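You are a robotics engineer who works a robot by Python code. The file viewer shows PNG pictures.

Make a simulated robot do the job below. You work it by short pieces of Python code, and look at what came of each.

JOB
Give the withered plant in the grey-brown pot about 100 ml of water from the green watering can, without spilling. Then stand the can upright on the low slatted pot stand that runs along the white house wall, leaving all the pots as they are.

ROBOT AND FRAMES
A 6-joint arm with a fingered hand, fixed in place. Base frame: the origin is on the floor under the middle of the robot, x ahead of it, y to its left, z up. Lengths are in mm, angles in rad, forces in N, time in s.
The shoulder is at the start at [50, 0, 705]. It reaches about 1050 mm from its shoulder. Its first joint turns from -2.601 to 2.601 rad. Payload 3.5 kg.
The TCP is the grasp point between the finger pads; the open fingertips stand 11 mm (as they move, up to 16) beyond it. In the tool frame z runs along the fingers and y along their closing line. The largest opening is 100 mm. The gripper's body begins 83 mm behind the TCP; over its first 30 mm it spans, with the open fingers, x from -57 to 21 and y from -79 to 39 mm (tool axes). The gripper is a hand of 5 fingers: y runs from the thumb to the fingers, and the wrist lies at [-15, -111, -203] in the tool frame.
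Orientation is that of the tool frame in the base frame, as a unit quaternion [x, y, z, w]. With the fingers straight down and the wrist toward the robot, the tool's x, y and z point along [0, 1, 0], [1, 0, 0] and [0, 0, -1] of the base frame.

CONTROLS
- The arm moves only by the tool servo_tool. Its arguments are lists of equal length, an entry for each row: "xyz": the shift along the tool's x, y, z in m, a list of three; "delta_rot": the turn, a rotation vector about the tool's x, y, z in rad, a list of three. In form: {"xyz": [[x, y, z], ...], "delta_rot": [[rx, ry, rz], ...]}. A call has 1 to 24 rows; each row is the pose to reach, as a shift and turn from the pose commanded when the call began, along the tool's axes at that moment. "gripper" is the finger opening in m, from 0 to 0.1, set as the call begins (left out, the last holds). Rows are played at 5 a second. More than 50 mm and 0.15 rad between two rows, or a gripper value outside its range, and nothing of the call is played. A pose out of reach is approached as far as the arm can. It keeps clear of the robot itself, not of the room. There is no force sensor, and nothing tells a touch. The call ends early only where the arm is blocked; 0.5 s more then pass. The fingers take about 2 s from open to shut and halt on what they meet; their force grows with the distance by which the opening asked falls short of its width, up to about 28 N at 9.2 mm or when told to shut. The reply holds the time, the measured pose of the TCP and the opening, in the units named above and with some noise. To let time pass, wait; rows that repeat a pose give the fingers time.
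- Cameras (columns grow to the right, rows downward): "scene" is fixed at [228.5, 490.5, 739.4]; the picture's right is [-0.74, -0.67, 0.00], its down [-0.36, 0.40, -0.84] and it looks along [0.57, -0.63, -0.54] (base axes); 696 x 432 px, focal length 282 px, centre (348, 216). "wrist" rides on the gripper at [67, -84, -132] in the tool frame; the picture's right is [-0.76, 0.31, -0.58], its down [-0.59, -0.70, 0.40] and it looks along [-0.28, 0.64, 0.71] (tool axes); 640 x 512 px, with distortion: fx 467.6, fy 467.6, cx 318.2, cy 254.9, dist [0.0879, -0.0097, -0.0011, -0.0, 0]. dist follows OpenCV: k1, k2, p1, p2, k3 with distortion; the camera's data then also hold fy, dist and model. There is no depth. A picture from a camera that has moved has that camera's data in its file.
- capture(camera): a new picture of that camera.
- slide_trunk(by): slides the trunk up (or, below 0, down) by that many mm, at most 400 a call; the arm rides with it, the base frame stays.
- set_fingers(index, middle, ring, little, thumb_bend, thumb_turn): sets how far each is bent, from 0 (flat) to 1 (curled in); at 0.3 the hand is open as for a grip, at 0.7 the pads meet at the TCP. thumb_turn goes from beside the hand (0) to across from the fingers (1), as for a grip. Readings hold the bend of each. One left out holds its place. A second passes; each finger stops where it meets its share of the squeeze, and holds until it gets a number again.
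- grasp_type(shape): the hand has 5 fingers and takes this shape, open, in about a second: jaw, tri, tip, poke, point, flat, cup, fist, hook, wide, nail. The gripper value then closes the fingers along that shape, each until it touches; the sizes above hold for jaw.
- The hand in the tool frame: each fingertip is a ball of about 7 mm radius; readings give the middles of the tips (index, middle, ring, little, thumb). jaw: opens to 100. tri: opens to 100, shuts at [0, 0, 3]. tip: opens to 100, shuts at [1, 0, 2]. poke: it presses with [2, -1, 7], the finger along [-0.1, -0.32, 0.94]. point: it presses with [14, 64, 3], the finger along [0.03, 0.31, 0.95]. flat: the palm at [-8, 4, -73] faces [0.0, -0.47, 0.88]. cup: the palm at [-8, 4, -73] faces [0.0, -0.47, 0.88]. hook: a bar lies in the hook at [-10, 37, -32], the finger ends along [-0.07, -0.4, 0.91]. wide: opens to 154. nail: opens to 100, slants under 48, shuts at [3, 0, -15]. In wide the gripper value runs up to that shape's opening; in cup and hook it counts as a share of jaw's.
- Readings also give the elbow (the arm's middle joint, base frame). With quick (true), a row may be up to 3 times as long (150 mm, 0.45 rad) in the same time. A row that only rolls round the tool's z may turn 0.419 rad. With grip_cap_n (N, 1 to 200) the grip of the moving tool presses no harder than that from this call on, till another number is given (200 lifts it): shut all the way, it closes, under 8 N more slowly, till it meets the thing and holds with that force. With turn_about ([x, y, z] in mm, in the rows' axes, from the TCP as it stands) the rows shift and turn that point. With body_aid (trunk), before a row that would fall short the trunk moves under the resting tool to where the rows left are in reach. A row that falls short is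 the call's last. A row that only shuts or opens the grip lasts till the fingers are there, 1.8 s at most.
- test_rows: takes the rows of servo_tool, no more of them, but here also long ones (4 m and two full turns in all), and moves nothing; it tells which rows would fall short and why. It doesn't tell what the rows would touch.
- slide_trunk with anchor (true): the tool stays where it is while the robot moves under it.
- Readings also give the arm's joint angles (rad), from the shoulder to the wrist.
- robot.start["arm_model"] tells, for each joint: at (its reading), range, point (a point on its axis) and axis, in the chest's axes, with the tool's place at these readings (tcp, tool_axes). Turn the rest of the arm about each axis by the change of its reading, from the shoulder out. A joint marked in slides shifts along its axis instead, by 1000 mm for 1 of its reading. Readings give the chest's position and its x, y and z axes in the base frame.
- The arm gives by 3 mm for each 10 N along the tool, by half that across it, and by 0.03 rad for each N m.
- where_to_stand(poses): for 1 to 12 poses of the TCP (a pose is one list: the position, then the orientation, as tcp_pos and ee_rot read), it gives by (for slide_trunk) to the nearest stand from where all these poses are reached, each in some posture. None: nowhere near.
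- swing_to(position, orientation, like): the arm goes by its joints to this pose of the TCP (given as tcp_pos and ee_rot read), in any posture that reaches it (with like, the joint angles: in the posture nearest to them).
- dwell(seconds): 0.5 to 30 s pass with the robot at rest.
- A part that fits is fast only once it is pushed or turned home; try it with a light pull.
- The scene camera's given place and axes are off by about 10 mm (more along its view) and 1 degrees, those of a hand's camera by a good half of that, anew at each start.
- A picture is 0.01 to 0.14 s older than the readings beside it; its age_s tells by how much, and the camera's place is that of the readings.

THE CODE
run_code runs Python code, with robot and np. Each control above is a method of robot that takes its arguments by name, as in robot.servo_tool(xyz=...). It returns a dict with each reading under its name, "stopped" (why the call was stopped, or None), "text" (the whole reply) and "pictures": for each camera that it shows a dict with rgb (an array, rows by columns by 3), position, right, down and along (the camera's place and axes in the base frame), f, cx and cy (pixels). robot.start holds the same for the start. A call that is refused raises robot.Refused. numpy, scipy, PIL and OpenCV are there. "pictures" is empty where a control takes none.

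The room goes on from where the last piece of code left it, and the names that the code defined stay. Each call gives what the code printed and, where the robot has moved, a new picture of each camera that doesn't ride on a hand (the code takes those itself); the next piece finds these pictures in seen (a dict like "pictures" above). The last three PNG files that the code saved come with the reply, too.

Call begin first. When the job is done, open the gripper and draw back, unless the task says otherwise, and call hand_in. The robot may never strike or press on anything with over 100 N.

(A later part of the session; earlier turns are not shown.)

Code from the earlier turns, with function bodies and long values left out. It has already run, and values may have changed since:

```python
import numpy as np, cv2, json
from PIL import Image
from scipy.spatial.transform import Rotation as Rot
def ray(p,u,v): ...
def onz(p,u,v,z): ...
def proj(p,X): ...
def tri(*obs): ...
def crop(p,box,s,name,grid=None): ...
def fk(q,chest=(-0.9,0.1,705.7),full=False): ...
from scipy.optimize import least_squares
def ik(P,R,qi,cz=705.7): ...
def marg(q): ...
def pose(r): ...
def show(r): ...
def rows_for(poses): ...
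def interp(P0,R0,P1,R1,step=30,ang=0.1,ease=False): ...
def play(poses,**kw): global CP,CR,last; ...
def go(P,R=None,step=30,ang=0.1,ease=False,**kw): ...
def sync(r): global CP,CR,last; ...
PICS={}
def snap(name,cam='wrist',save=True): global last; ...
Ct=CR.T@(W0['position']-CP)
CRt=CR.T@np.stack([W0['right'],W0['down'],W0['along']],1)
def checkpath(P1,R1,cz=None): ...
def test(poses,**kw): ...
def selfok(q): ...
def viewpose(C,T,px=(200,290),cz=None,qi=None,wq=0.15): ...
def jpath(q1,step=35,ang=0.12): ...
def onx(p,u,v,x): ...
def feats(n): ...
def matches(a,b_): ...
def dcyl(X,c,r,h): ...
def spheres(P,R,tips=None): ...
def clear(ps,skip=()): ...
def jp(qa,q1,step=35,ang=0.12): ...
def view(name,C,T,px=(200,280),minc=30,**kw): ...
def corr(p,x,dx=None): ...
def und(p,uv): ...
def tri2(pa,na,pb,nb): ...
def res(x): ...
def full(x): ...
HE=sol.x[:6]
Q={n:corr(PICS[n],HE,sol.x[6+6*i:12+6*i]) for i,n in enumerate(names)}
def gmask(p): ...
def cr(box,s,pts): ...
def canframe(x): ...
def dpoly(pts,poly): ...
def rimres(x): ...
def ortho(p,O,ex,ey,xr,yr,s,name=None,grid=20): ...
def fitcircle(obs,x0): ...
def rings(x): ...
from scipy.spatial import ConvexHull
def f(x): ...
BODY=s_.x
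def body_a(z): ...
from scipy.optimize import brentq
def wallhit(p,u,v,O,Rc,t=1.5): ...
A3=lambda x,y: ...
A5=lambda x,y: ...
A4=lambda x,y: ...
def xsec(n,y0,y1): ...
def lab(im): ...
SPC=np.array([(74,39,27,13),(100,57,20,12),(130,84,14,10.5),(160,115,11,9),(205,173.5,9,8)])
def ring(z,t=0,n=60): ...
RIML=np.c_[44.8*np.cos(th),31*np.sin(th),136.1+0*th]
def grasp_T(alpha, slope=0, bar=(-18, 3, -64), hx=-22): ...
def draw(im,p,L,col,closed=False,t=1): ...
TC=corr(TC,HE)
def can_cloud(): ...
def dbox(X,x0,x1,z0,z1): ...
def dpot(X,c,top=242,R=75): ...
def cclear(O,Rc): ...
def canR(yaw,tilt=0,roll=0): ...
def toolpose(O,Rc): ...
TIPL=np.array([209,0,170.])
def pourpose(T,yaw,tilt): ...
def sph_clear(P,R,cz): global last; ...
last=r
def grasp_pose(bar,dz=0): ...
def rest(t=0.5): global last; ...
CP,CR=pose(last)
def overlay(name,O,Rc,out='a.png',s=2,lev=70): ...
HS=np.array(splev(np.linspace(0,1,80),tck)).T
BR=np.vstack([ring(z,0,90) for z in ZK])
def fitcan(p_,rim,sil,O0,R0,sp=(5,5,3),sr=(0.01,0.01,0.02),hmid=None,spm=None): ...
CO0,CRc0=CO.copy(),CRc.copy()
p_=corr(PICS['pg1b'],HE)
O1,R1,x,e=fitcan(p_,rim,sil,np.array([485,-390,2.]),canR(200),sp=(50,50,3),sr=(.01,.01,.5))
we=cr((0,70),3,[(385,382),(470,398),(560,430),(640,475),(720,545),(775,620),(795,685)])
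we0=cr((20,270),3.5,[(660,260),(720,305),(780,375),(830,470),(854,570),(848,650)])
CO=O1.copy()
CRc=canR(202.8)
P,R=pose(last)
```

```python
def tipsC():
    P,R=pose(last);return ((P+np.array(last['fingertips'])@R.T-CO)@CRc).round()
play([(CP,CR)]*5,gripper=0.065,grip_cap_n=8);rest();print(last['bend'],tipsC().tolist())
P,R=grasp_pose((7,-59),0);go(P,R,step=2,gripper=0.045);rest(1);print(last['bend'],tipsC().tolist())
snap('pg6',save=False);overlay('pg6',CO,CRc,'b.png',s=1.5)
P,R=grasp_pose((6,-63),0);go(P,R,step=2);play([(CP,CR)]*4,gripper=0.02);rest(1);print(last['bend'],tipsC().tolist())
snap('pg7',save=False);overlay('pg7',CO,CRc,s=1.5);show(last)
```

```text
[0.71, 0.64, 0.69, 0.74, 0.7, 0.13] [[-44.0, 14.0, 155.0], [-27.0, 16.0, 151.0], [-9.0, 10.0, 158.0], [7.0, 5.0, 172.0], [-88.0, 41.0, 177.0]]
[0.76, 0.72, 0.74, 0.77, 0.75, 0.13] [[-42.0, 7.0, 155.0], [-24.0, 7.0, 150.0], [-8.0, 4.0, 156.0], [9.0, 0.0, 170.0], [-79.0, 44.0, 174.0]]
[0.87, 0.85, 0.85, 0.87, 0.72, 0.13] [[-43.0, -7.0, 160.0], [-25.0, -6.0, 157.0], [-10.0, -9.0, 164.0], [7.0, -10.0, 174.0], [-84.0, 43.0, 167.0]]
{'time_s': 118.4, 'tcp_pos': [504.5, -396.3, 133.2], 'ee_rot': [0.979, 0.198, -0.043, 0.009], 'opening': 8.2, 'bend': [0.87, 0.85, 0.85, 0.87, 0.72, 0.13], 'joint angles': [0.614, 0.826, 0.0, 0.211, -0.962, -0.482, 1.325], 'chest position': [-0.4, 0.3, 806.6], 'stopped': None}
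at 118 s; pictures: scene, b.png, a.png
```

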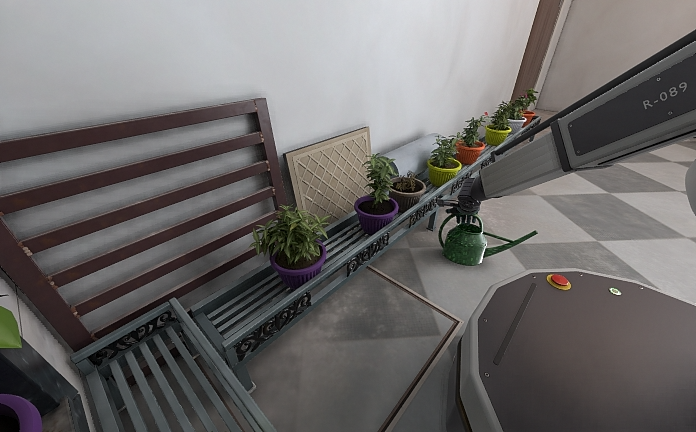

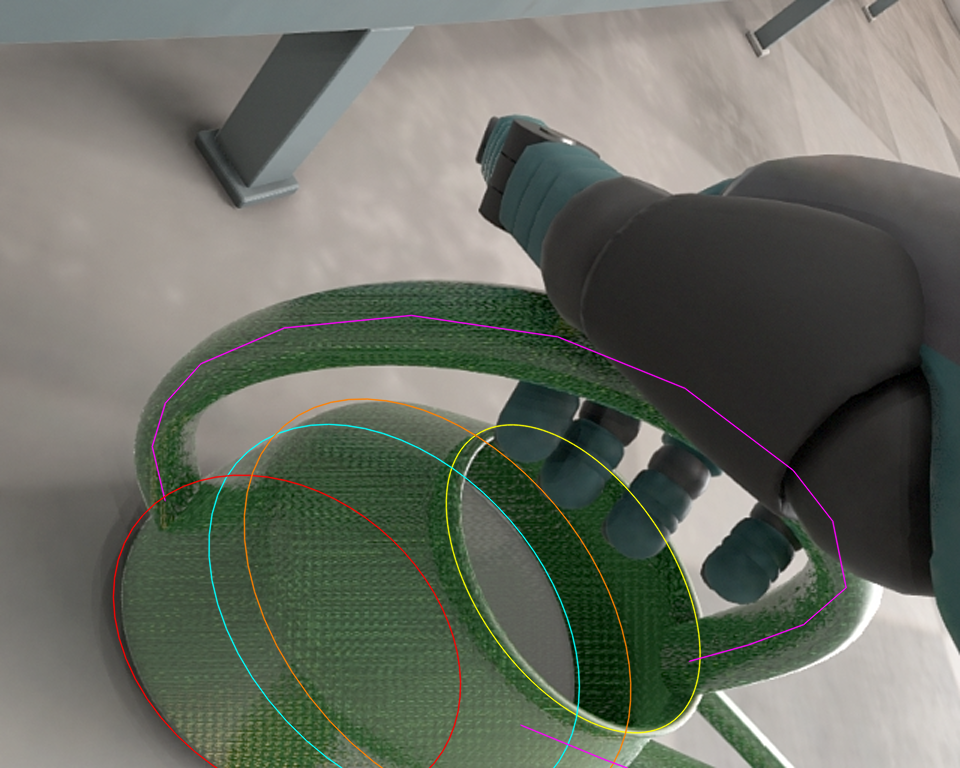

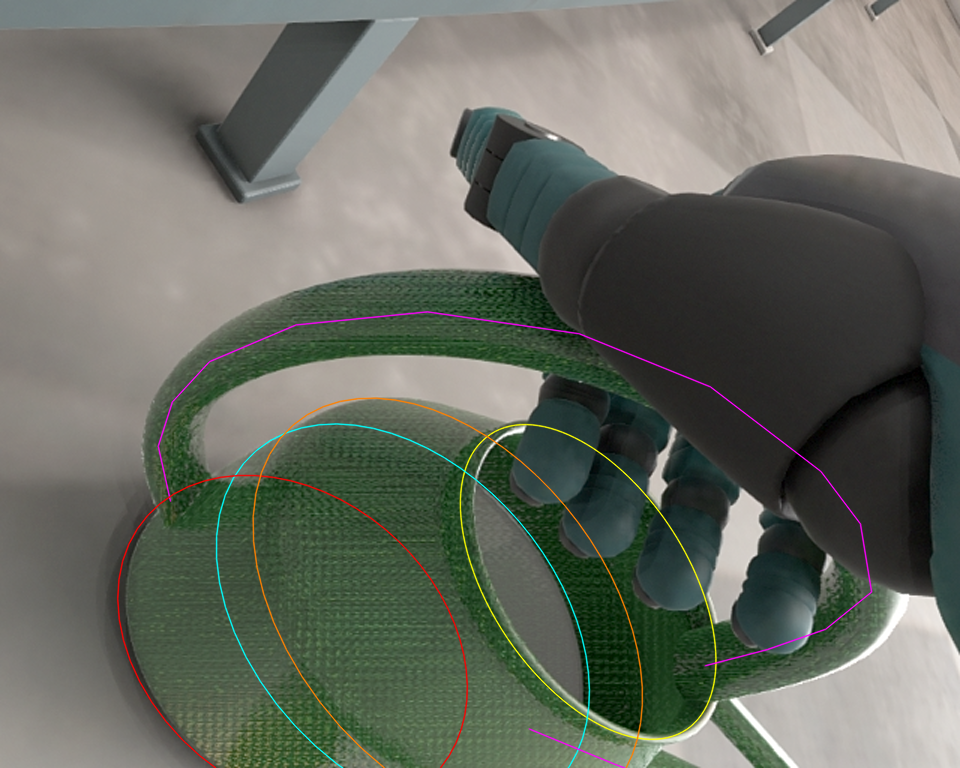

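```python
play([(CP,CR)]*8,gripper=0.0,grip_cap_n=8);rest(1);print(last['bend'],last['fingertips'],last['opening'])
play([(CP,CR)]*8,gripper=0.0,grip_cap_n=200);rest(1);print(last['bend'],last['fingertips'],last['opening'])
snap('gr0',save=False);overlay('gr0',CO,CRc);show(last)
```

```text
[0.9, 0.89, 0.87, 0.87, 0.77, 0.13] [[6.8, -3.8, -33.4], [-9.3, -4.3, -33.7], [-26.1, -6.3, -35.6], [-43.5, -5.7, -39.5], [42.8, 49.9, -40.9]] 6.5
[1.0, 1.0, 1.0, 0.92, 0.78, 0.13] [[6.6, -16.3, -54.3], [-9.4, -17.8, -55.0], [-25.3, -18.0, -52.7], [-42.3, -9.8, -48.5], [38.3, 51.8, -42.6]] 1.0
{'time_s': 125.4, 'tcp_pos': [504.4, -396.9, 132.8], 'ee_rot': [0.979, 0.198, -0.042, 0.008], 'opening': 1.0, 'bend': [1.0, 1.0, 1.0, 0.92, 0.78, 0.13], 'joint angles': [0.614, 0.824, 0.0, 0.213, -0.962, -0.478, 1.326], 'chest position': [-0.3, 0.2, 806.6], 'stopped': None}
at 125 s; pictures: scene, a.png
```

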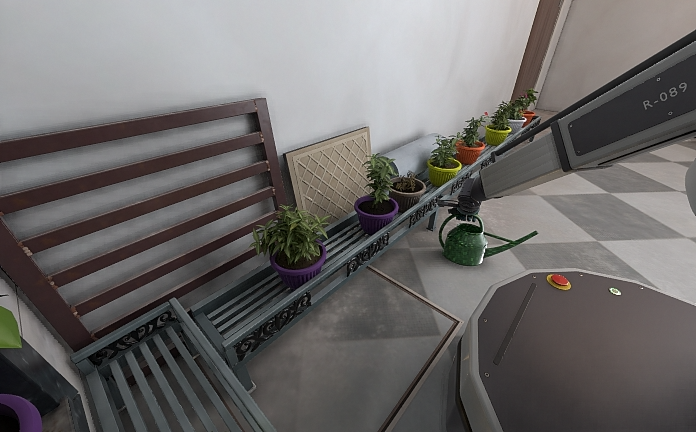

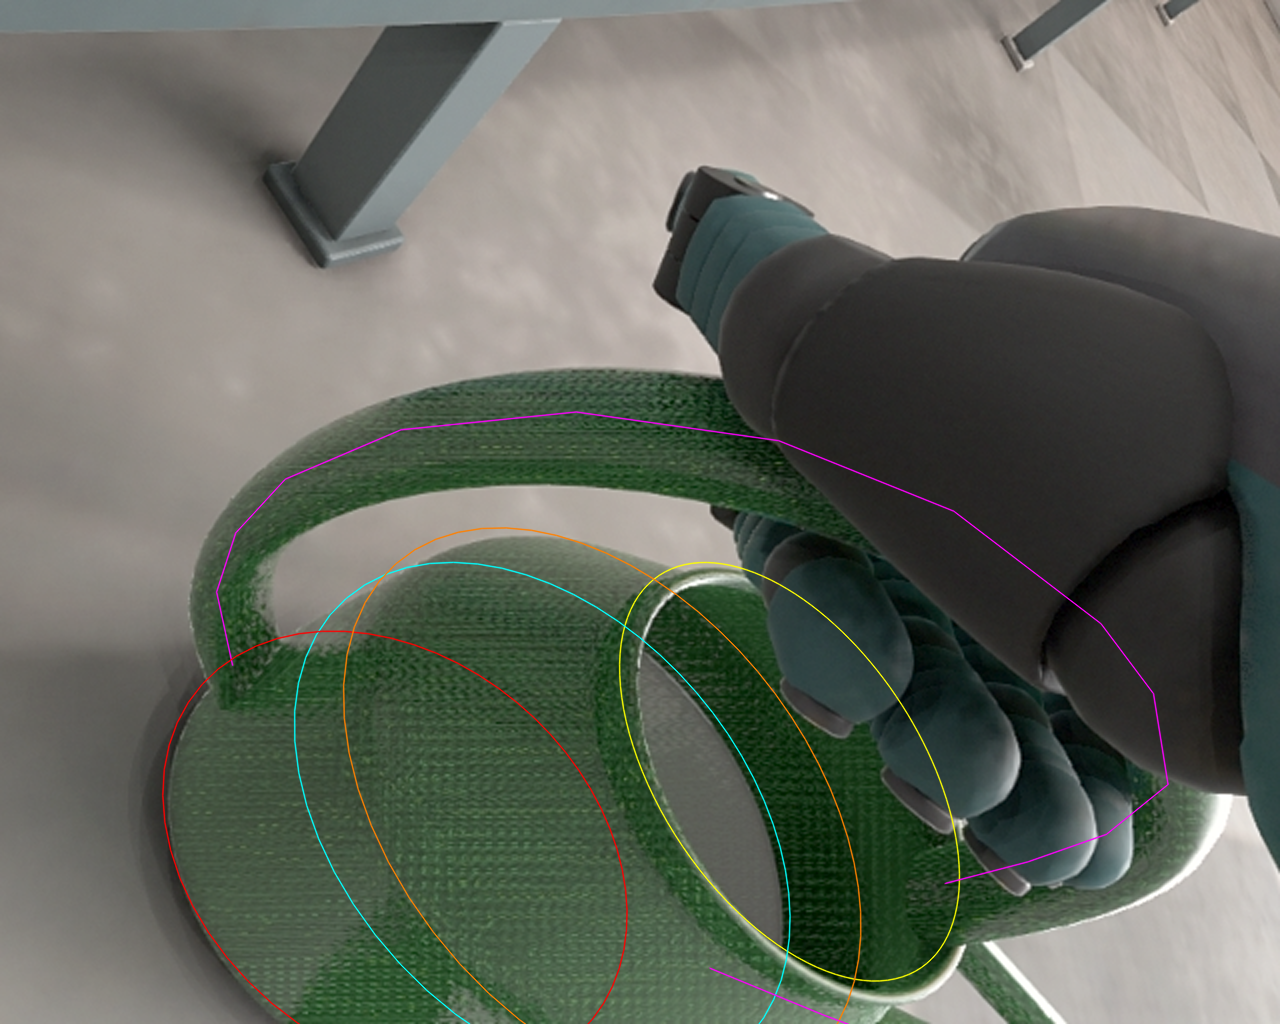

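```python
Pg0,Rg0=pose(last)
def canIn(r,G): 
    P,R=pose(r);return P+R@G[0],R@G[1]
G0=(Rg0.T@(CO-Pg0),Rg0.T@CRc)
go(CP+[0,0,30],step=3);rest(1);show(last);print(last['fingertips'])
snap('gr1',save=False);overlay('gr1',*canIn(last,G0))
```

```text
{'time_s': 129.1, 'tcp_pos': [505.2, -397.3, 163.9], 'ee_rot': [0.979, 0.197, -0.043, 0.011], 'opening': 0.1, 'bend': [1.0, 1.0, 1.0, 0.95, 0.78, 0.13], 'joint angles': [0.614, 0.859, 0.0, 0.19, -0.923, -0.501, 1.279], 'chest position': [-0.1, 0.1, 806.6], 'stopped': None}
[[6.3, -18.3, -57.0], [-10.0, -20.5, -62.0], [-26.2, -22.8, -67.3], [-41.0, -11.7, -49.9], [38.2, 52.2, -42.3]]
at 129 s; pictures: scene, a.png
```

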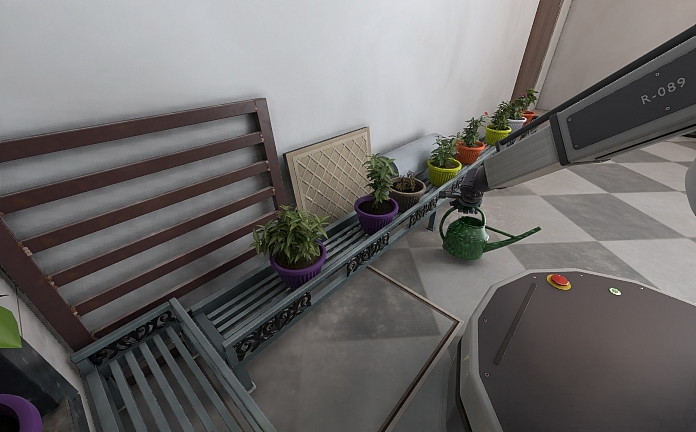

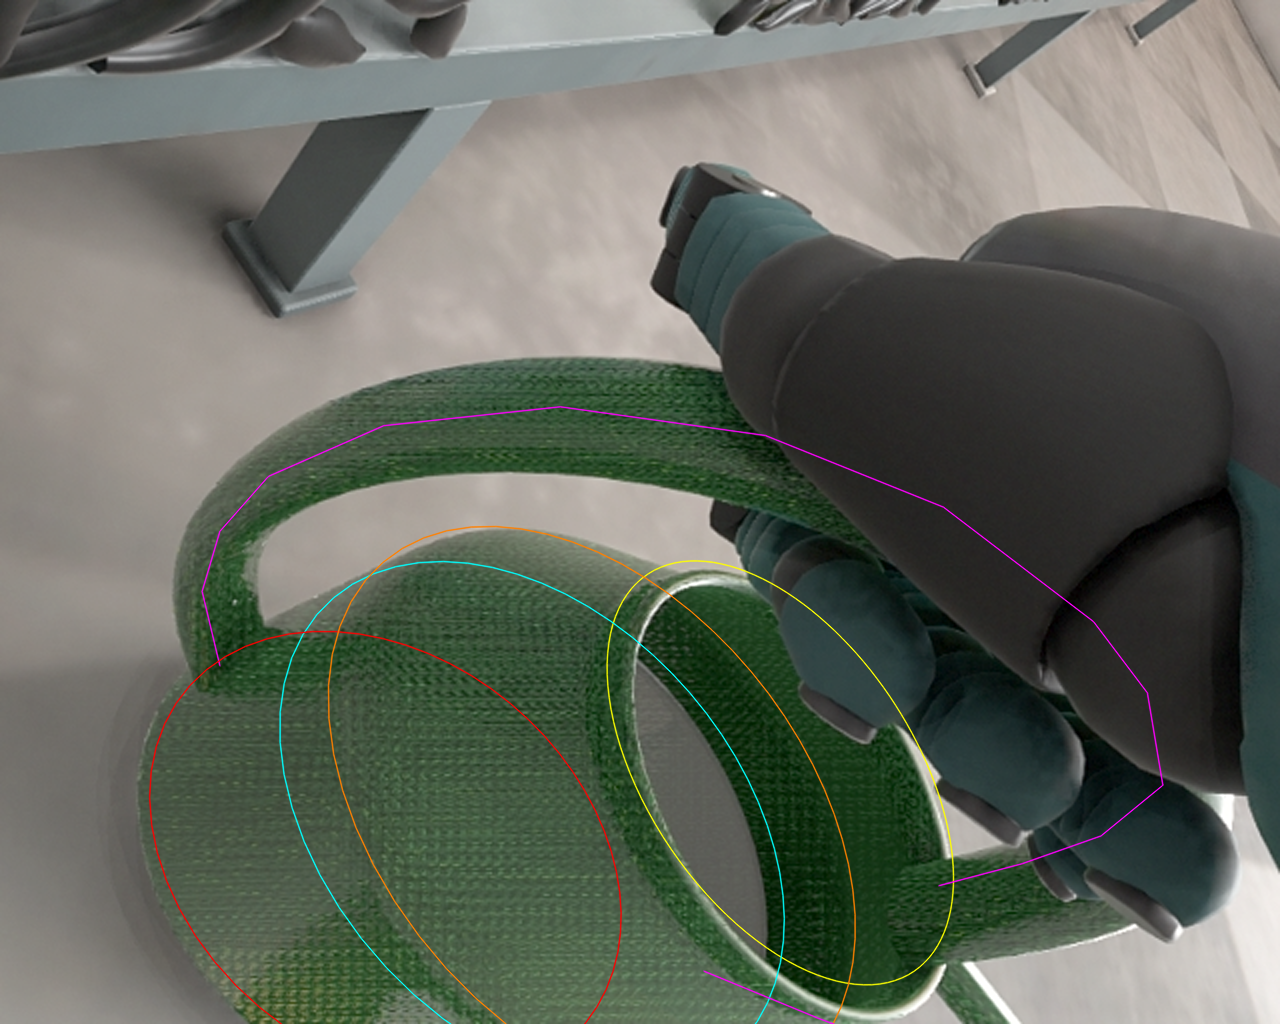

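```python
from scipy.ndimage import map_coordinates,gaussian_filter,gaussian_filter1d
HT=np.gradient(HS,axis=0);HT/=np.linalg.norm(HT,axis=1)[:,None];HN=np.c_[-HT[:,1],HT[:,0]]
def tube_sil(Cc,Tn,a,b_,cam):
    # centre points Cc (n,3) in can frame, in-plane normal Tn (n,3); half sizes a (in-plane), b_ (lateral); returns points and outward normals
    Y=np.array([0,1.,0]);v=Cc-cam;vn=(v*Tn).sum(1);vy=v[:,1]
    out=[]
    for sg in (1,-1):
        nn=sg*(-vy[:,None]*Tn+vn[:,None]*Y);nn/=np.linalg.norm(nn,axis=1)[:,None]
        n1=(nn*Tn).sum(1);n2=nn[:,1];h=np.sqrt((a*n1)**2+(b_*n2)**2)
        out.append((Cc+(a*a*n1/h)[:,None]*Tn+(b_*b_*n2/h)[:,None]*Y,nn))
    return out
def contours(G):
    cam=(TC['position']-G[0])@G[1];L=[];N=[];K=[]
    sel=np.arange(6,76,1);C3=np.c_[HS[sel,0],0*sel,HS[sel,1]];N3=np.c_[HN[sel,0],0*sel,HN[sel,1]]
    for p3,n3 in tube_sil(C3,N3,5.5,10,cam): L.append(p3);N.append(n3);K+=['h']*len(p3)
    s=np.linspace(55,140,18);C3=np.c_[s,0*s,np.interp(s,[47,150],[127.5,114.5])]
    for p3,n3 in tube_sil(C3,np.tile([0.12,0,.99],(18,1)),5.5,3,cam): L.append(p3);N.append(n3);K+=['s']*18
    uv=proj(TC,G[0]+BR@G[1].T);h=ConvexHull(uv).vertices
    for i,j in zip(h,np.roll(h,-1)):
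        n=max(1,int(np.linalg.norm(uv[i]-uv[j])/8))
        for t in (np.arange(n)+.5)/n:
            p3=BR[i]+(BR[j]-BR[i])*t
            if p3[2]>118: continue
            nn=np.cross(BR[j]-BR[i],p3-cam);nn/=np.linalg.norm(nn)
            if nn@(p3-[0,0,60])<0: nn=-nn
            L.append(p3[None]);N.append(nn[None]);K.append('b')
    tt=np.linspace(0,2*np.pi,90,endpoint=False);p3=np.c_[43.6*np.cos(tt),29.8*np.sin(tt),136.1+0*tt];tg=np.c_[-43.6*np.sin(tt),29.8*np.cos(tt),0*tt]
    nn=np.cross(tg,p3-cam);nn/=np.linalg.norm(nn,axis=1)[:,None];nn*=np.sign(((np.array([0,0,136.])-p3)*nn).sum(1))[:,None]
    near=(np.c_[np.cos(tt)/43.6,np.sin(tt)/29.8,0*tt]*(cam-p3)).sum(1)>-1.0
    L.append(p3[near]);N.append(nn[near]);K+=['r']*near.sum()
    return np.vstack(L),np.vstack(N),np.array(K)
HM=np.full((512,640),255,np.uint8)
cv2.fillPoly(HM,[np.array([(318,140),(335,72),(640,90),(640,490),(570,485),(505,452),(495,430),(440,385),(390,370),(372,310),(345,262),(352,190)])],0)
def edges(rgb,G,w=10):
    a=gaussian_filter(rgb.astype(float),(.8,.8,0));L,N,K=contours(G)
    uv=proj(TC,G[0]+L@G[1].T);n2=proj(TC,G[0]+(L+N)@G[1].T)-uv;n2/=np.linalg.norm(n2,axis=1)[:,None]
    gr=(a[...,1]-(a[...,0]+a[...,2])/2)/(a.mean(2)+25)*100
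    s=np.arange(-w-4,w+4.01,.5);out=[]
    for l,k,u,n in zip(L,K,uv,n2):
        if not(6<u[0]<634 and 6<u[1]<506) or HM[int(u[1]),int(u[0])]==0: continue
        t=np.array([-n[1],n[0]]);pts=u+s[:,None,None]*n+np.linspace(-2,2,5)[None,:,None]*t
        smp=lambda im:map_coordinates(im,[pts[...,1],pts[...,0]],order=1,mode='nearest').mean(1)
        col=np.stack([smp(a[...,c]) for c in range(3)],1);g=smp(gr)
        d=np.linalg.norm(np.gradient(col,axis=0),axis=1)
        if k=='r':
            ok=np.where(d[8:-8]>max(2.2,.35*d[8:-8].max()))[0]+8
            if len(ok)==0: continue
            i=ok[-1]
            while i>8 and d[i-1]>d[i]: i-=1
        else:
            og=np.array([g[min(i+5,len(s)-1):i+9].mean() if i+5<len(s) else 99 for i in range(len(s))]);ig=np.array([g[max(i-10,0):max(i-2,1)].mean() for i in range(len(s))])
            sc=d*(og<3.5)*(ig>og+2.5);sc[:8]=0;sc[-8:]=0;i=sc.argmax()
            if sc[i]<1.5: continue
        den=d[i-1]-2*d[i]+d[i+1];o=np.clip(.5*(d[i-1]-d[i+1])/den,-1,1) if den<0 else 0
        out.append((l,u+(s[i]+o*.5)*n,n,k))
    return out
def track(rgb,G,ws=(14,8,5),piv=np.array([-22,0,195.]),name=None):
    G_=G
    for w in ws:
        E=edges(rgb,G_,w);L=np.array([e[0] for e in E]);U=np.array([e[1] for e in E]);Nn=np.array([e[2] for e in E])
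        def mk(x):
            Rn=G_[1]@Rot.from_rotvec(x[3:]/100).as_matrix();return G_[0]+G_[1]@piv+x[:3]-Rn@piv,Rn
        def f(x):
            g=mk(x);return np.r_[((proj(TC,g[0]+L@g[1].T)-U)*Nn).sum(1),x*.1]
        s=least_squares(f,np.zeros(6),loss='cauchy',f_scale=w/4);G_=mk(s.x)
    if name:
        im=cv2.resize((255*(rgb/255.)**.7).astype(np.uint8),None,fx=2,fy=2,interpolation=cv2.INTER_CUBIC)
        for u in proj(TC,G_[0]+contours(G_)[0]@G_[1].T): cv2.circle(im,tuple(np.round(u*2+.5).astype(int)),1,(255,255,0),-1)
        for u in U: cv2.circle(im,tuple(np.round(u*2+.5).astype(int)),2,(255,0,0),-1)
        Image.fromarray(im).save(name)
    return G_,len(E),np.median(np.abs(s.fun))
def picpose(p_):
    Rc=np.stack([p_['right'],p_['down'],p_['along']],1);U,_,Vt=np.linalg.svd(Rc@CRt.T);R=U@Vt
    return p_['position']-R@Ct,R
def world(p_,G):
    P,R=picpose(p_);return P+R@G[0],R@G[1]
def eul(R): return Rot.from_matrix(R).as_euler('ZYX',degrees=True).round(2)
for n in ('pg3','pg5','gr0','gr1'):
    P,R=picpose(PICS[n]);Gi=(R.T@(CO-P),R.T@CRc) if n!='gr1' else G1
    G1,ne,e=track(PICS[n]['rgb'],Gi,ws=(14,14,8,5),name={'pg5':'b.png','gr1':'a.png'}.get(n))
    O,Rc=world(PICS[n],G1);print(n,ne,round(e,2),O,eul(Rc),'bar in tool',G1[0]+G1[1]@[-22,0,196.5])
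```

```text
pg3 197 0.51 [ 474.706 -413.503    1.673] [-157.33    0.15   -0.22] bar in tool [-14.071   8.563   5.841]
pg5 182 0.6 [ 474.419 -413.742    1.388] [-157.25    0.21   -0.13] bar in tool [-19.251   7.521 -53.548]
gr0 175 0.55 [ 473.098 -412.093    3.237] [-158.04    0.32   -0.02] bar in tool [-20.999   3.943 -64.927]
gr1 169 0.61 [ 478.56  -410.819   34.1  ] [-160.03    2.73    0.54] bar in tool [-22.183   1.429 -65.619]
at 129 s; pictures: b.png, a.png
```

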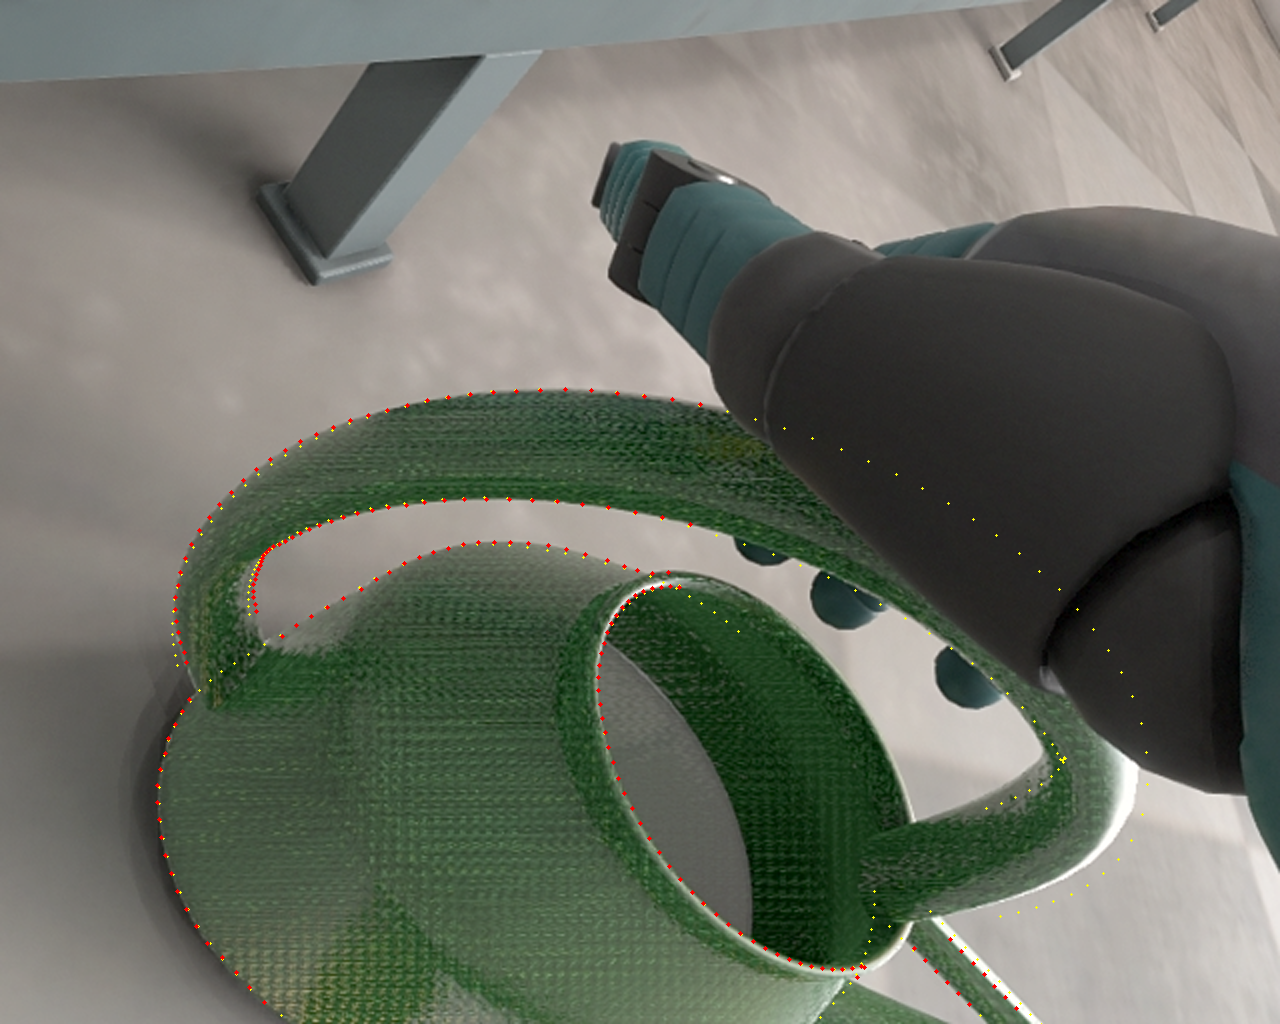

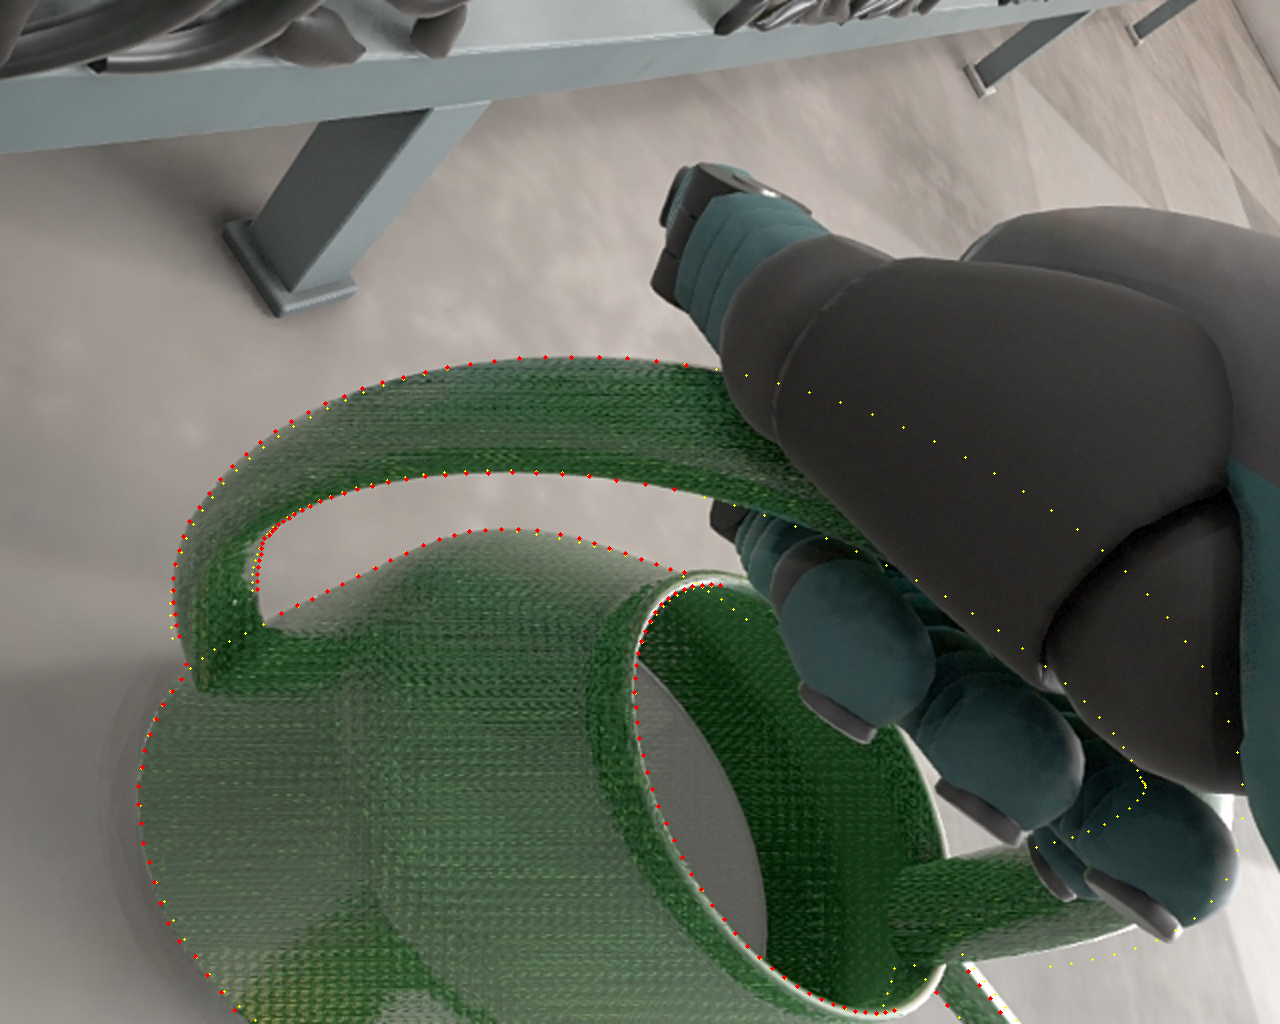

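```python
gx,gy,gz=np.meshgrid(np.arange(-79,215,2.),np.arange(-51,52,2.),np.arange(2.5,180,2.),indexing='ij');VX=np.c_[gx.ravel(),gy.ravel(),gz.ravel()]
a_=body_a(VX[:,2]);inb=(((VX[:,0]-BODY[8])/(a_-1.5))**2+(VX[:,1]/(a_*BODY[7]-1.5))**2<1)&(VX[:,2]<136)
s=np.linspace(0,4,120);S=np.stack([np.interp(s,range(5),SPC[:,i]) for i in range(4)],1);ins=np.zeros(len(VX),bool)
cand=np.where((VX[:,0]>65)&(np.abs(VX[:,1])<14))[0]
for x,z,a,b_ in S: ins[cand]|=((VX[cand,0]-x)**2+(VX[cand,2]-z)**2)/(a*.85-1.2)**2+VX[cand,1]**2/(b_-1.2)**2<1
VX=VX[inb|ins];print('spout ml',(ins&~inb).sum()*8e-3,'all',len(VX)*8e-3)
def vol(up,h): return np.clip((h-VX@up)/2+.5,0,1).sum()*8e-3
def level_for(up,V): return brentq(lambda h:vol(up,h)-V,-100,250,xtol=.01)
def water(p_,G,name=None):
    O,Rc=world(p_,G);up=Rc[2].copy();a=gaussian_filter(p_['rgb'].astype(float),(.8,.8,0))
    gr=(a[...,1]-(a[...,0]+a[...,2])/2)/(a.mean(2)+10)*100
    rimuv=proj(TC,G[0]+(RIML*[.94,.92,1])@G[1].T).astype(np.float32);pts=[];hs=[]
    for ph in np.radians(np.arange(10,110,2.)):
        z=np.arange(35,118,.25);aa=body_a(z);L=np.c_[BODY[8]+(aa-1.5)*np.cos(ph),(aa*BODY[7]-1.5)*np.sin(ph),z]
        uv=proj(TC,G[0]+L@G[1].T)
        vis=np.array([cv2.pointPolygonTest(rimuv,(float(u),float(v)),False)>0 and 0<v<510 and 0<u<638 for u,v in uv])
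        g=map_coordinates(gr,[uv[:,1],uv[:,0]],order=1,mode='nearest');tl=map_coordinates(a[...,2]-a[...,0],[uv[:,1],uv[:,0]],order=1,mode='nearest')
        best=None
        for i in range(12,len(z)-12):
            if vis[i-12:i+13].all() and g[i-12:i-4].mean()<14 and g[i+4:i+12].mean()>25 and tl[i-12:i+13].max()<11:
                sc=g[i+1:i+5].mean()-g[i-4:i].mean()
                if best is None or sc>best[0]: best=(sc,i)
        if best:
            i=best[1];rr=map_coordinates(a[...,0],[uv[i-12:i+13,1],uv[i-12:i+13,0]],order=1);lo,hi=rr[:4].mean(),rr[-4:].mean()
            if lo-hi<8: continue
            fr=np.clip((rr-hi)/(lo-hi),0,1).sum()-.5;k=i-12+fr;Lp=np.array([np.interp(k,range(len(z)),L[:,j]) for j in range(3)])
            pts.append(Lp);hs.append(Lp@up)
    if len(hs)<4: return None
    pts=np.array(pts);hs=np.array(hs);h=np.median(hs)
    if name:
        im=cv2.resize((255*(p_['rgb']/255.)**.6).astype(np.uint8),None,fx=2,fy=2,interpolation=cv2.INTER_CUBIC)
        for u in proj(TC,G[0]+pts@G[1].T): cv2.circle(im,tuple(np.round(u*2+.5).astype(int)),2,(255,0,0),-1)
        for u in proj(TC,G[0]+contours(G)[0]@G[1].T): cv2.circle(im,tuple(np.round(u*2+.5).astype(int)),1,(255,255,0),-1)
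        Image.fromarray(im).save(name)
    return dict(V=round(vol(up,h),1),n=len(hs),sd=round(hs.std(),2),pts=pts,hs=hs,up=up,h=h)
for n in ('pg5','gr0','gr1'):
    P,R=picpose(PICS[n]);Gi=(R.T@(CO-P),R.T@CRc) if n!='gr1' else G1
    Gn,ne,e=track(PICS[n]['rgb'],Gi,ws=(14,14,8,5));w_=water(PICS[n],Gn,'a.png');print(n,w_['V'],w_['n'],w_['sd']);print(w_['pts'][::3,0].round(),w_['hs'][::3].round(1))
for t in (0,10,20,24,25,26,27,28,29,30):
    up=canR(0,t)[2];print(t,'volume below lip',round(vol(up,np.array([210.5,0,169.5])@up)),'below rim front',round(vol(up,np.array([43.6,0,136])@up)))
```

```text
spout ml 65.872 all 1319.2640000000001
pg5 733.3 42 1.32
[69. 68. 65. 62. 58. 54. 49. 43. 37. 30. 24. 16.  9.  2.] [64.8 65.2 65.  65.6 65.9 66.  66.6 66.6 67.3 67.1 67.9 68.9 68.8 68.6]
gr0 734.8 39 1.25
[69. 67. 64. 61. 57. 52. 47. 41. 35. 28. 21. 14.  7.] [65.1 65.4 65.7 65.7 66.1 66.4 66.7 67.1 67.5 67.4 68.4 68.6 68.8]
gr1 736.7 38 1.1
[69. 67. 64. 61. 57. 52. 47. 41. 35. 28. 21. 14.  7.] [64.9 65.  65.4 65.7 65.9 66.3 66.5 66.8 67.1 67.4 67.6 68.2 68.4]
0 volume below lip 1318 below rim front 1311
10 volume below lip 1304 below rim front 1288
20 volume below lip 1024 below rim front 1238
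24 volume below lip 854 below rim front 1207
25 volume below lip 807 below rim front 1198
26 volume below lip 760 below rim front 1189
27 volume below lip 711 below rim front 1180
28 volume below lip 662 below rim front 1171
29 volume below lip 611 below rim front 1161
30 volume below lip 559 below rim front 1151
at 129 s; pictures: a.png
```

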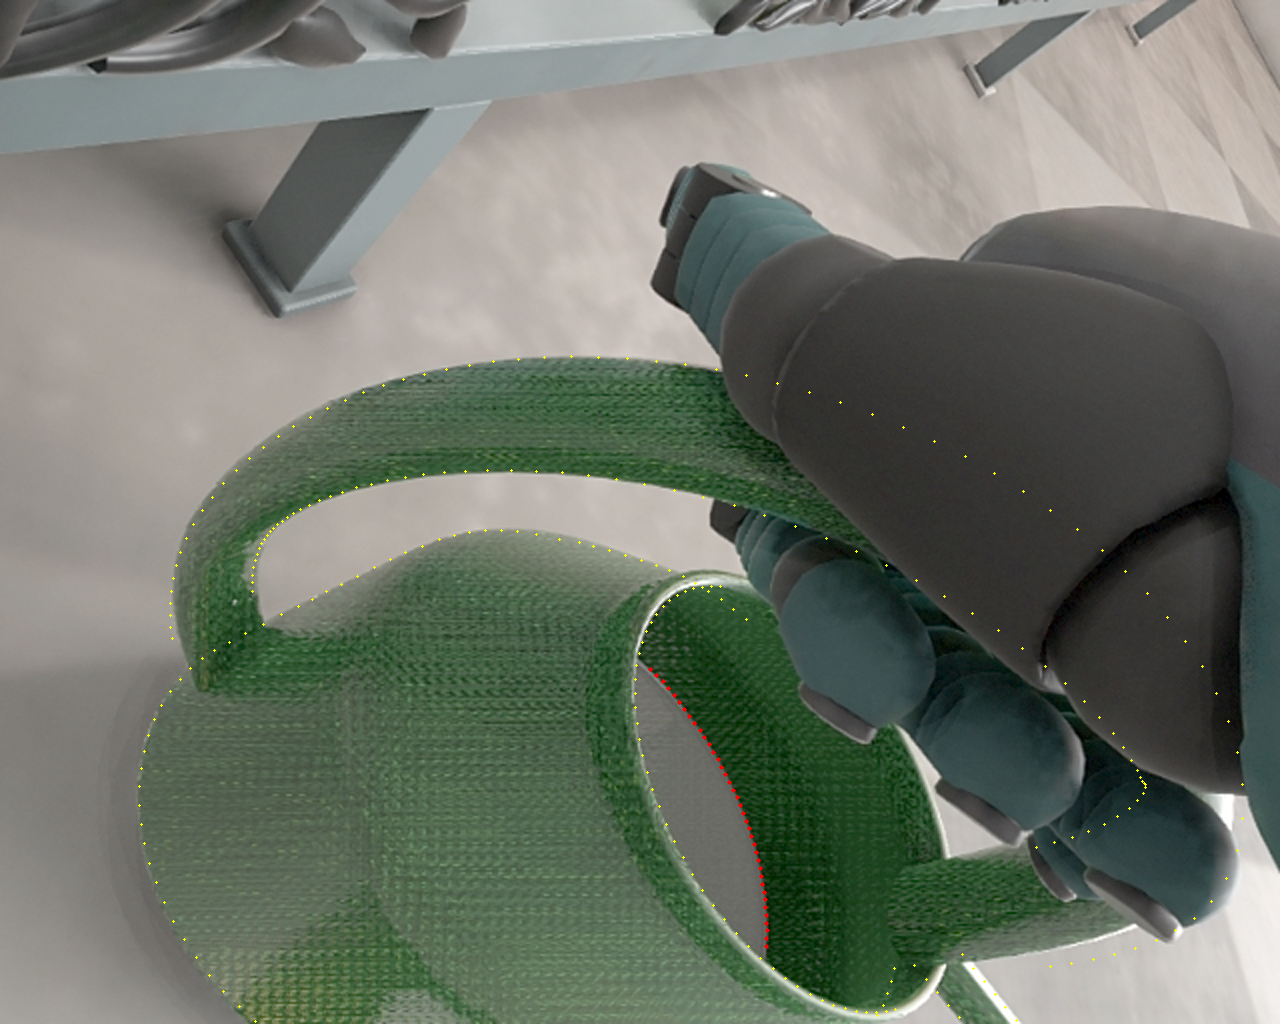

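```python
DATA=[]
for n,(O,Rc) in {'l1':(CO0,CRc0),'l2':(CO0,CRc0),'pg0':(CO0+[-3.4,3.4,2],CRc0),'pg1b':(CO,CRc),'pg2':(CO,CRc),'pg3':(CO,CRc),'pg4':(CO,CRc),'pg5':(CO,CRc)}.items():
    P,R=picpose(PICS[n]);Gn,ne,e=track(PICS[n]['rgb'],(R.T@(O-P),R.T@Rc),ws=(8,5,4));w_=water(PICS[n],Gn)
    if w_ is None: print(n,'none');continue
    print(n,ne,round(e,2),eul(world(PICS[n],Gn)[1]),w_['V'],w_['n'],w_['pts'][[0,-1],0].round(),w_['hs'][::6].round(1))
    DATA.append(((TC['position']-Gn[0])@Gn[1],w_['pts']))
def f(x):
    r=[]
    for cam,pts in DATA:
        X=cam+(pts-cam)*((x[0]-cam[2])/(pts[:,2]-cam[2]))[:,None]
        r.append((np.hypot((X[:,0]-BODY[8])/x[1],X[:,1]/x[2])-1)*55)
    return np.concatenate(r)
s_=least_squares(f,[68,70,47],loss='soft_l1',f_scale=.4);print(s_.x,np.median(np.abs(s_.fun)),'area',np.pi*s_.x[1]*s_.x[2])
```

```text
l1 275 0.63 [178.82  -0.07  -0.62] 761.3 32 [ 49. -23.] [69.  69.  69.1 69.4 69.1 68.8]
l2 266 0.6 [178.91  -0.08  -0.63] 767.4 35 [ 54. -23.] [68.6 69.2 69.7 69.9 69.8 69.7]
pg0 209 0.42 [179.07   0.17  -0.45] 769.9 47 [ 69. -16.] [66.8 67.6 68.5 69.2 69.9 70.6 71.2 71.6]
pg1b 185 0.69 [-157.4     0.01   -0.46] 747.5 42 [ 68. -20.] [65.5 66.3 67.1 67.6 67.9 69.4 69.9]
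pg2 187 0.48 [-157.39    0.32   -0.06] 747.7 43 [ 69. -13.] [65.4 66.3 66.9 68.3 67.8 69.2 69.6 70.6]
pg3 196 0.51 [-157.34    0.16   -0.24] 744.8 42 [69. -8.] [65.1 66.1 66.2 67.  69.8 68.4 69. ]
pg4 197 0.63 [-157.22    0.07   -0.09] 738.9 44 [69. -8.] [64.7 65.2 66.  66.4 68.3 68.  68.2 69.1]
pg5 181 0.58 [-157.19    0.2    -0.16] 733.0 42 [69. -3.] [64.7 65.  65.9 66.6 67.3 67.9 68.8]
[63.199 73.111 52.034] 0.34711675522058727 area 11951.48916096277
at 129 s; pictures: none, as the robot has not moved
```

```python
out=[]
for a,b_ in (('v2','v6'),('v1','v6'),('v1','w0'),('v2','v5'),('v1','v2')):
    for pa,pb,X in matches(a,b_):
        X,e=tri((Q[a],*pa),(Q[b_],*pb))
        if np.hypot(X[0]-730,X[1]+366)<70 and max(e)<1.5: out.append(X.round().tolist())
print(sorted(out,key=lambda x:-x[2]))
r=robot.slide_trunk(by=160);last=r;rest(1.5);CP,CR=pose(last);show(last)
def look(name,out=None,ws=(10,6,4),G=None,wat=True):
    global G1
    p_=snap(name,'wrist',False);G1,ne,e=track(p_['rgb'],G1 if G is None else G,ws=ws);O,Rc=world(p_,G1);p_['G']=G1
    w_=water(p_,G1,out) if wat else None;p_['w']=w_
    print(name,'n',ne,round(e,2),'O',O.round(1),'ypr',eul(Rc),'tip',(O+Rc@TIPL).round(1),'V',None if w_ is None else (w_['V'],w_['n'],w_['sd']),'inhand',eul(G0[1].T@G1[1]))
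    return O,Rc,w_
look('up1','a.png');
```

```text
[[741.0, -413.0, 283.0], [720.0, -398.0, 268.0], [700.0, -369.0, 260.0], [717.0, -398.0, 259.0], [707.0, -374.0, 259.0], [738.0, -340.0, 258.0], [689.0, -350.0, 255.0], [743.0, -357.0, 255.0], [715.0, -404.0, 255.0], [715.0, -404.0, 255.0], [727.0, -397.0, 252.0], [750.0, -337.0, 252.0], [745.0, -327.0, 251.0], [673.0, -356.0, 250.0], [692.0, -353.0, 250.0], [715.0, -345.0, 248.0], [708.0, -376.0, 247.0], [708.0, -376.0, 247.0], [755.0, -347.0, 247.0], [719.0, -386.0, 246.0], [661.0, -356.0, 244.0], [704.0, -369.0, 241.0], [704.0, -369.0, 241.0], [668.0, -340.0, 221.0], [670.0, -340.0, 211.0]]
{'time_s': 132.9, 'tcp_pos': [505.9, -396.3, 324.2], 'ee_rot': [0.979, 0.197, -0.043, 0.011], 'opening': 0.0, 'bend': [1.0, 1.0, 1.0, 0.96, 0.78, 0.13], 'joint angles': [0.613, 0.86, 0.0, 0.188, -0.922, -0.501, 1.279], 'chest position': [0.1, -1.1, 963.6], 'stopped': None}
up1 n 158 0.59 O [ 475.6 -406.5  196.5] ypr [-160.74    2.25   -0.28] tip [ 272.5 -478.4  358.1] V (np.float64(729.9), 37, np.float64(1.0)) inhand [-3.43  2.47 -0.87]
at 133 s; pictures: scene, a.png
```

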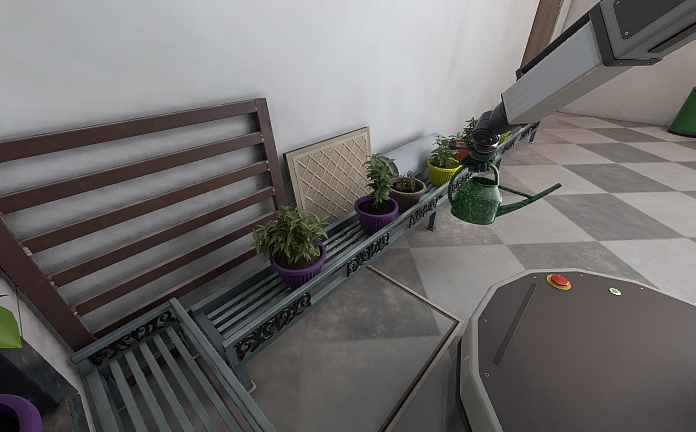

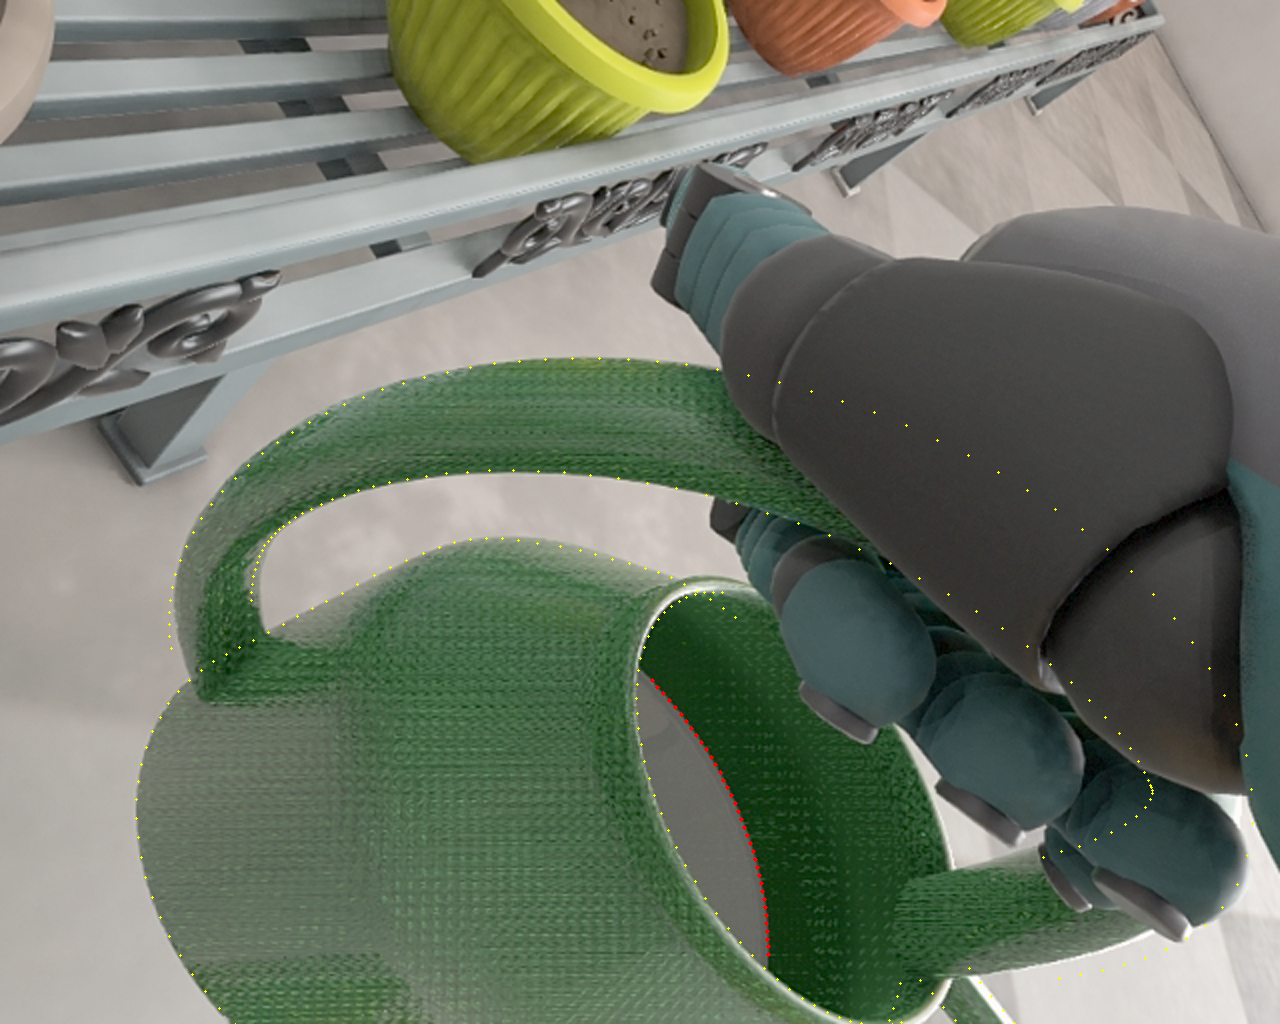

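```python
def tool_for(O,Rc,G=None):
    G=G1 if G is None else G
    R=Rc@G[1].T;return O-R@G[0],R
def canpath(keys,n):
    K=np.array(keys,float);from scipy.interpolate import PchipInterpolator
    sp=PchipInterpolator(np.linspace(0,1,len(K)),K);a=(1-np.cos(np.pi*np.arange(1,n+1)/n))/2
    return [(k[:3],canR(*k[3:6])) for k in sp(a)]
def curcan():
    O,Rc=CP+CR@G1[0],CR@G1[1];e=eul(Rc);return np.r_[O,e[0]%360,e[1],e[2]]
def report(cp,every=6):
    q=np.array(last['joint angles']);cz=last['chest position'][2];mx=0;mn={};ps=[tool_for(*c) for c in cp]
    for i,(c,p_) in enumerate(zip(cp,ps)):
        q2,co=ik(*p_,q,cz);mx=max(mx,np.abs(q2-q).max());q=q2
        for k,v in cclear(*c).items(): mn[k]=min(mn.get(k,1e9),v)
        if i%every==every-1 or i==len(cp)-1: print(i,c[0].round(),eul(c[1]),q,selfok(q),round(marg(q).min(),3))
    print('max joint step',round(mx,3),'can',mn);print('arm',clear(ps,skip=('can',)));return ps
k0=curcan();print(k0)
Oe,Re=pourpose((716,-355,372),322,8);print(Oe)
cp=canpath([k0,[490,-370,205,240,8,k0[5]],[505,-310,222,281,8,k0[5]],[*Oe,322,8,k0[5]]],72);ps=report(cp)
```

```text
[ 477.503 -406.091  195.117  199.28     2.31    -0.54 ]
[ 534.265 -213.013  232.742]
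5 [ 478. -405.  195.] [-158.65    2.75   -0.54] [ 0.619  0.858  0.     0.185 -0.911 -0.466  1.242] True 0.146
11 [ 480. -401.  197.] [-152.56    4.     -0.54] [ 0.642  0.847  0.     0.175 -0.863 -0.368  1.112] True 0.156
17 [ 483. -393.  199.] [-142.86    5.82   -0.54] [ 0.681  0.835  0.     0.163 -0.604 -0.231  0.72 ] True 0.163
23 [ 487. -381.  202.] [-130.21    7.51   -0.54] [ 0.729  0.83   0.     0.154  0.312 -0.184 -0.375] True 0.154
29 [ 492. -365.  207.] [-115.43    8.     -0.54] [ 0.763  0.834  0.     0.151  0.848 -0.318 -1.122] True 0.151
35 [ 497. -344.  213.] [-99.52   8.    -0.54] [ 0.78   0.847  0.     0.15   0.946 -0.5   -1.442] True 0.15
41 [ 503. -318.  220.] [-83.58   8.    -0.54] [ 0.778  0.865  0.     0.152  0.929 -0.678 -1.638] True 0.152
47 [ 511. -290.  225.] [-68.75   8.    -0.54] [ 0.753  0.882  0.     0.158  0.882 -0.83  -1.781] True 0.158
53 [ 519. -261.  229.] [-56.01   8.    -0.54] [ 0.713  0.897  0.     0.164  0.833 -0.946 -1.886] True 0.164
59 [ 527. -236.  231.] [-46.24   8.    -0.54] [ 0.67   0.909  0.     0.169  0.794 -1.027 -1.959] True 0.162
65 [ 532. -219.  232.] [-40.1    8.    -0.54] [ 0.639  0.916  0.     0.173  0.769 -1.074 -2.002] True 0.158
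71 [ 534. -213.  233.] [-38.     8.    -0.54] [ 0.628  0.918  0.     0.175  0.76  -1.09  -2.016] True 0.157
max joint step 0.216 can {'front': 48.1, 'back': 206.6, 'p1': 299.0, 'p2': 59.0, 'pot': 49.4, 'pl2': 49.8, 'pl1': 296.4, 'tile': 220.1, 'base': 180.4}
arm {'pl2': (69, 'hand180'), 'pl1': (263, 'tip4'), 'pl3': (213, 'tip4'), 'pot': (105, 'tip4'), 'stand': (165, 'tip4'), 'base': (280, 'tip4'), 'floor': (339, 'hand180'), 'wall': (323, 'hand180')}
at 133 s; pictures: none, as the robot has not moved
```

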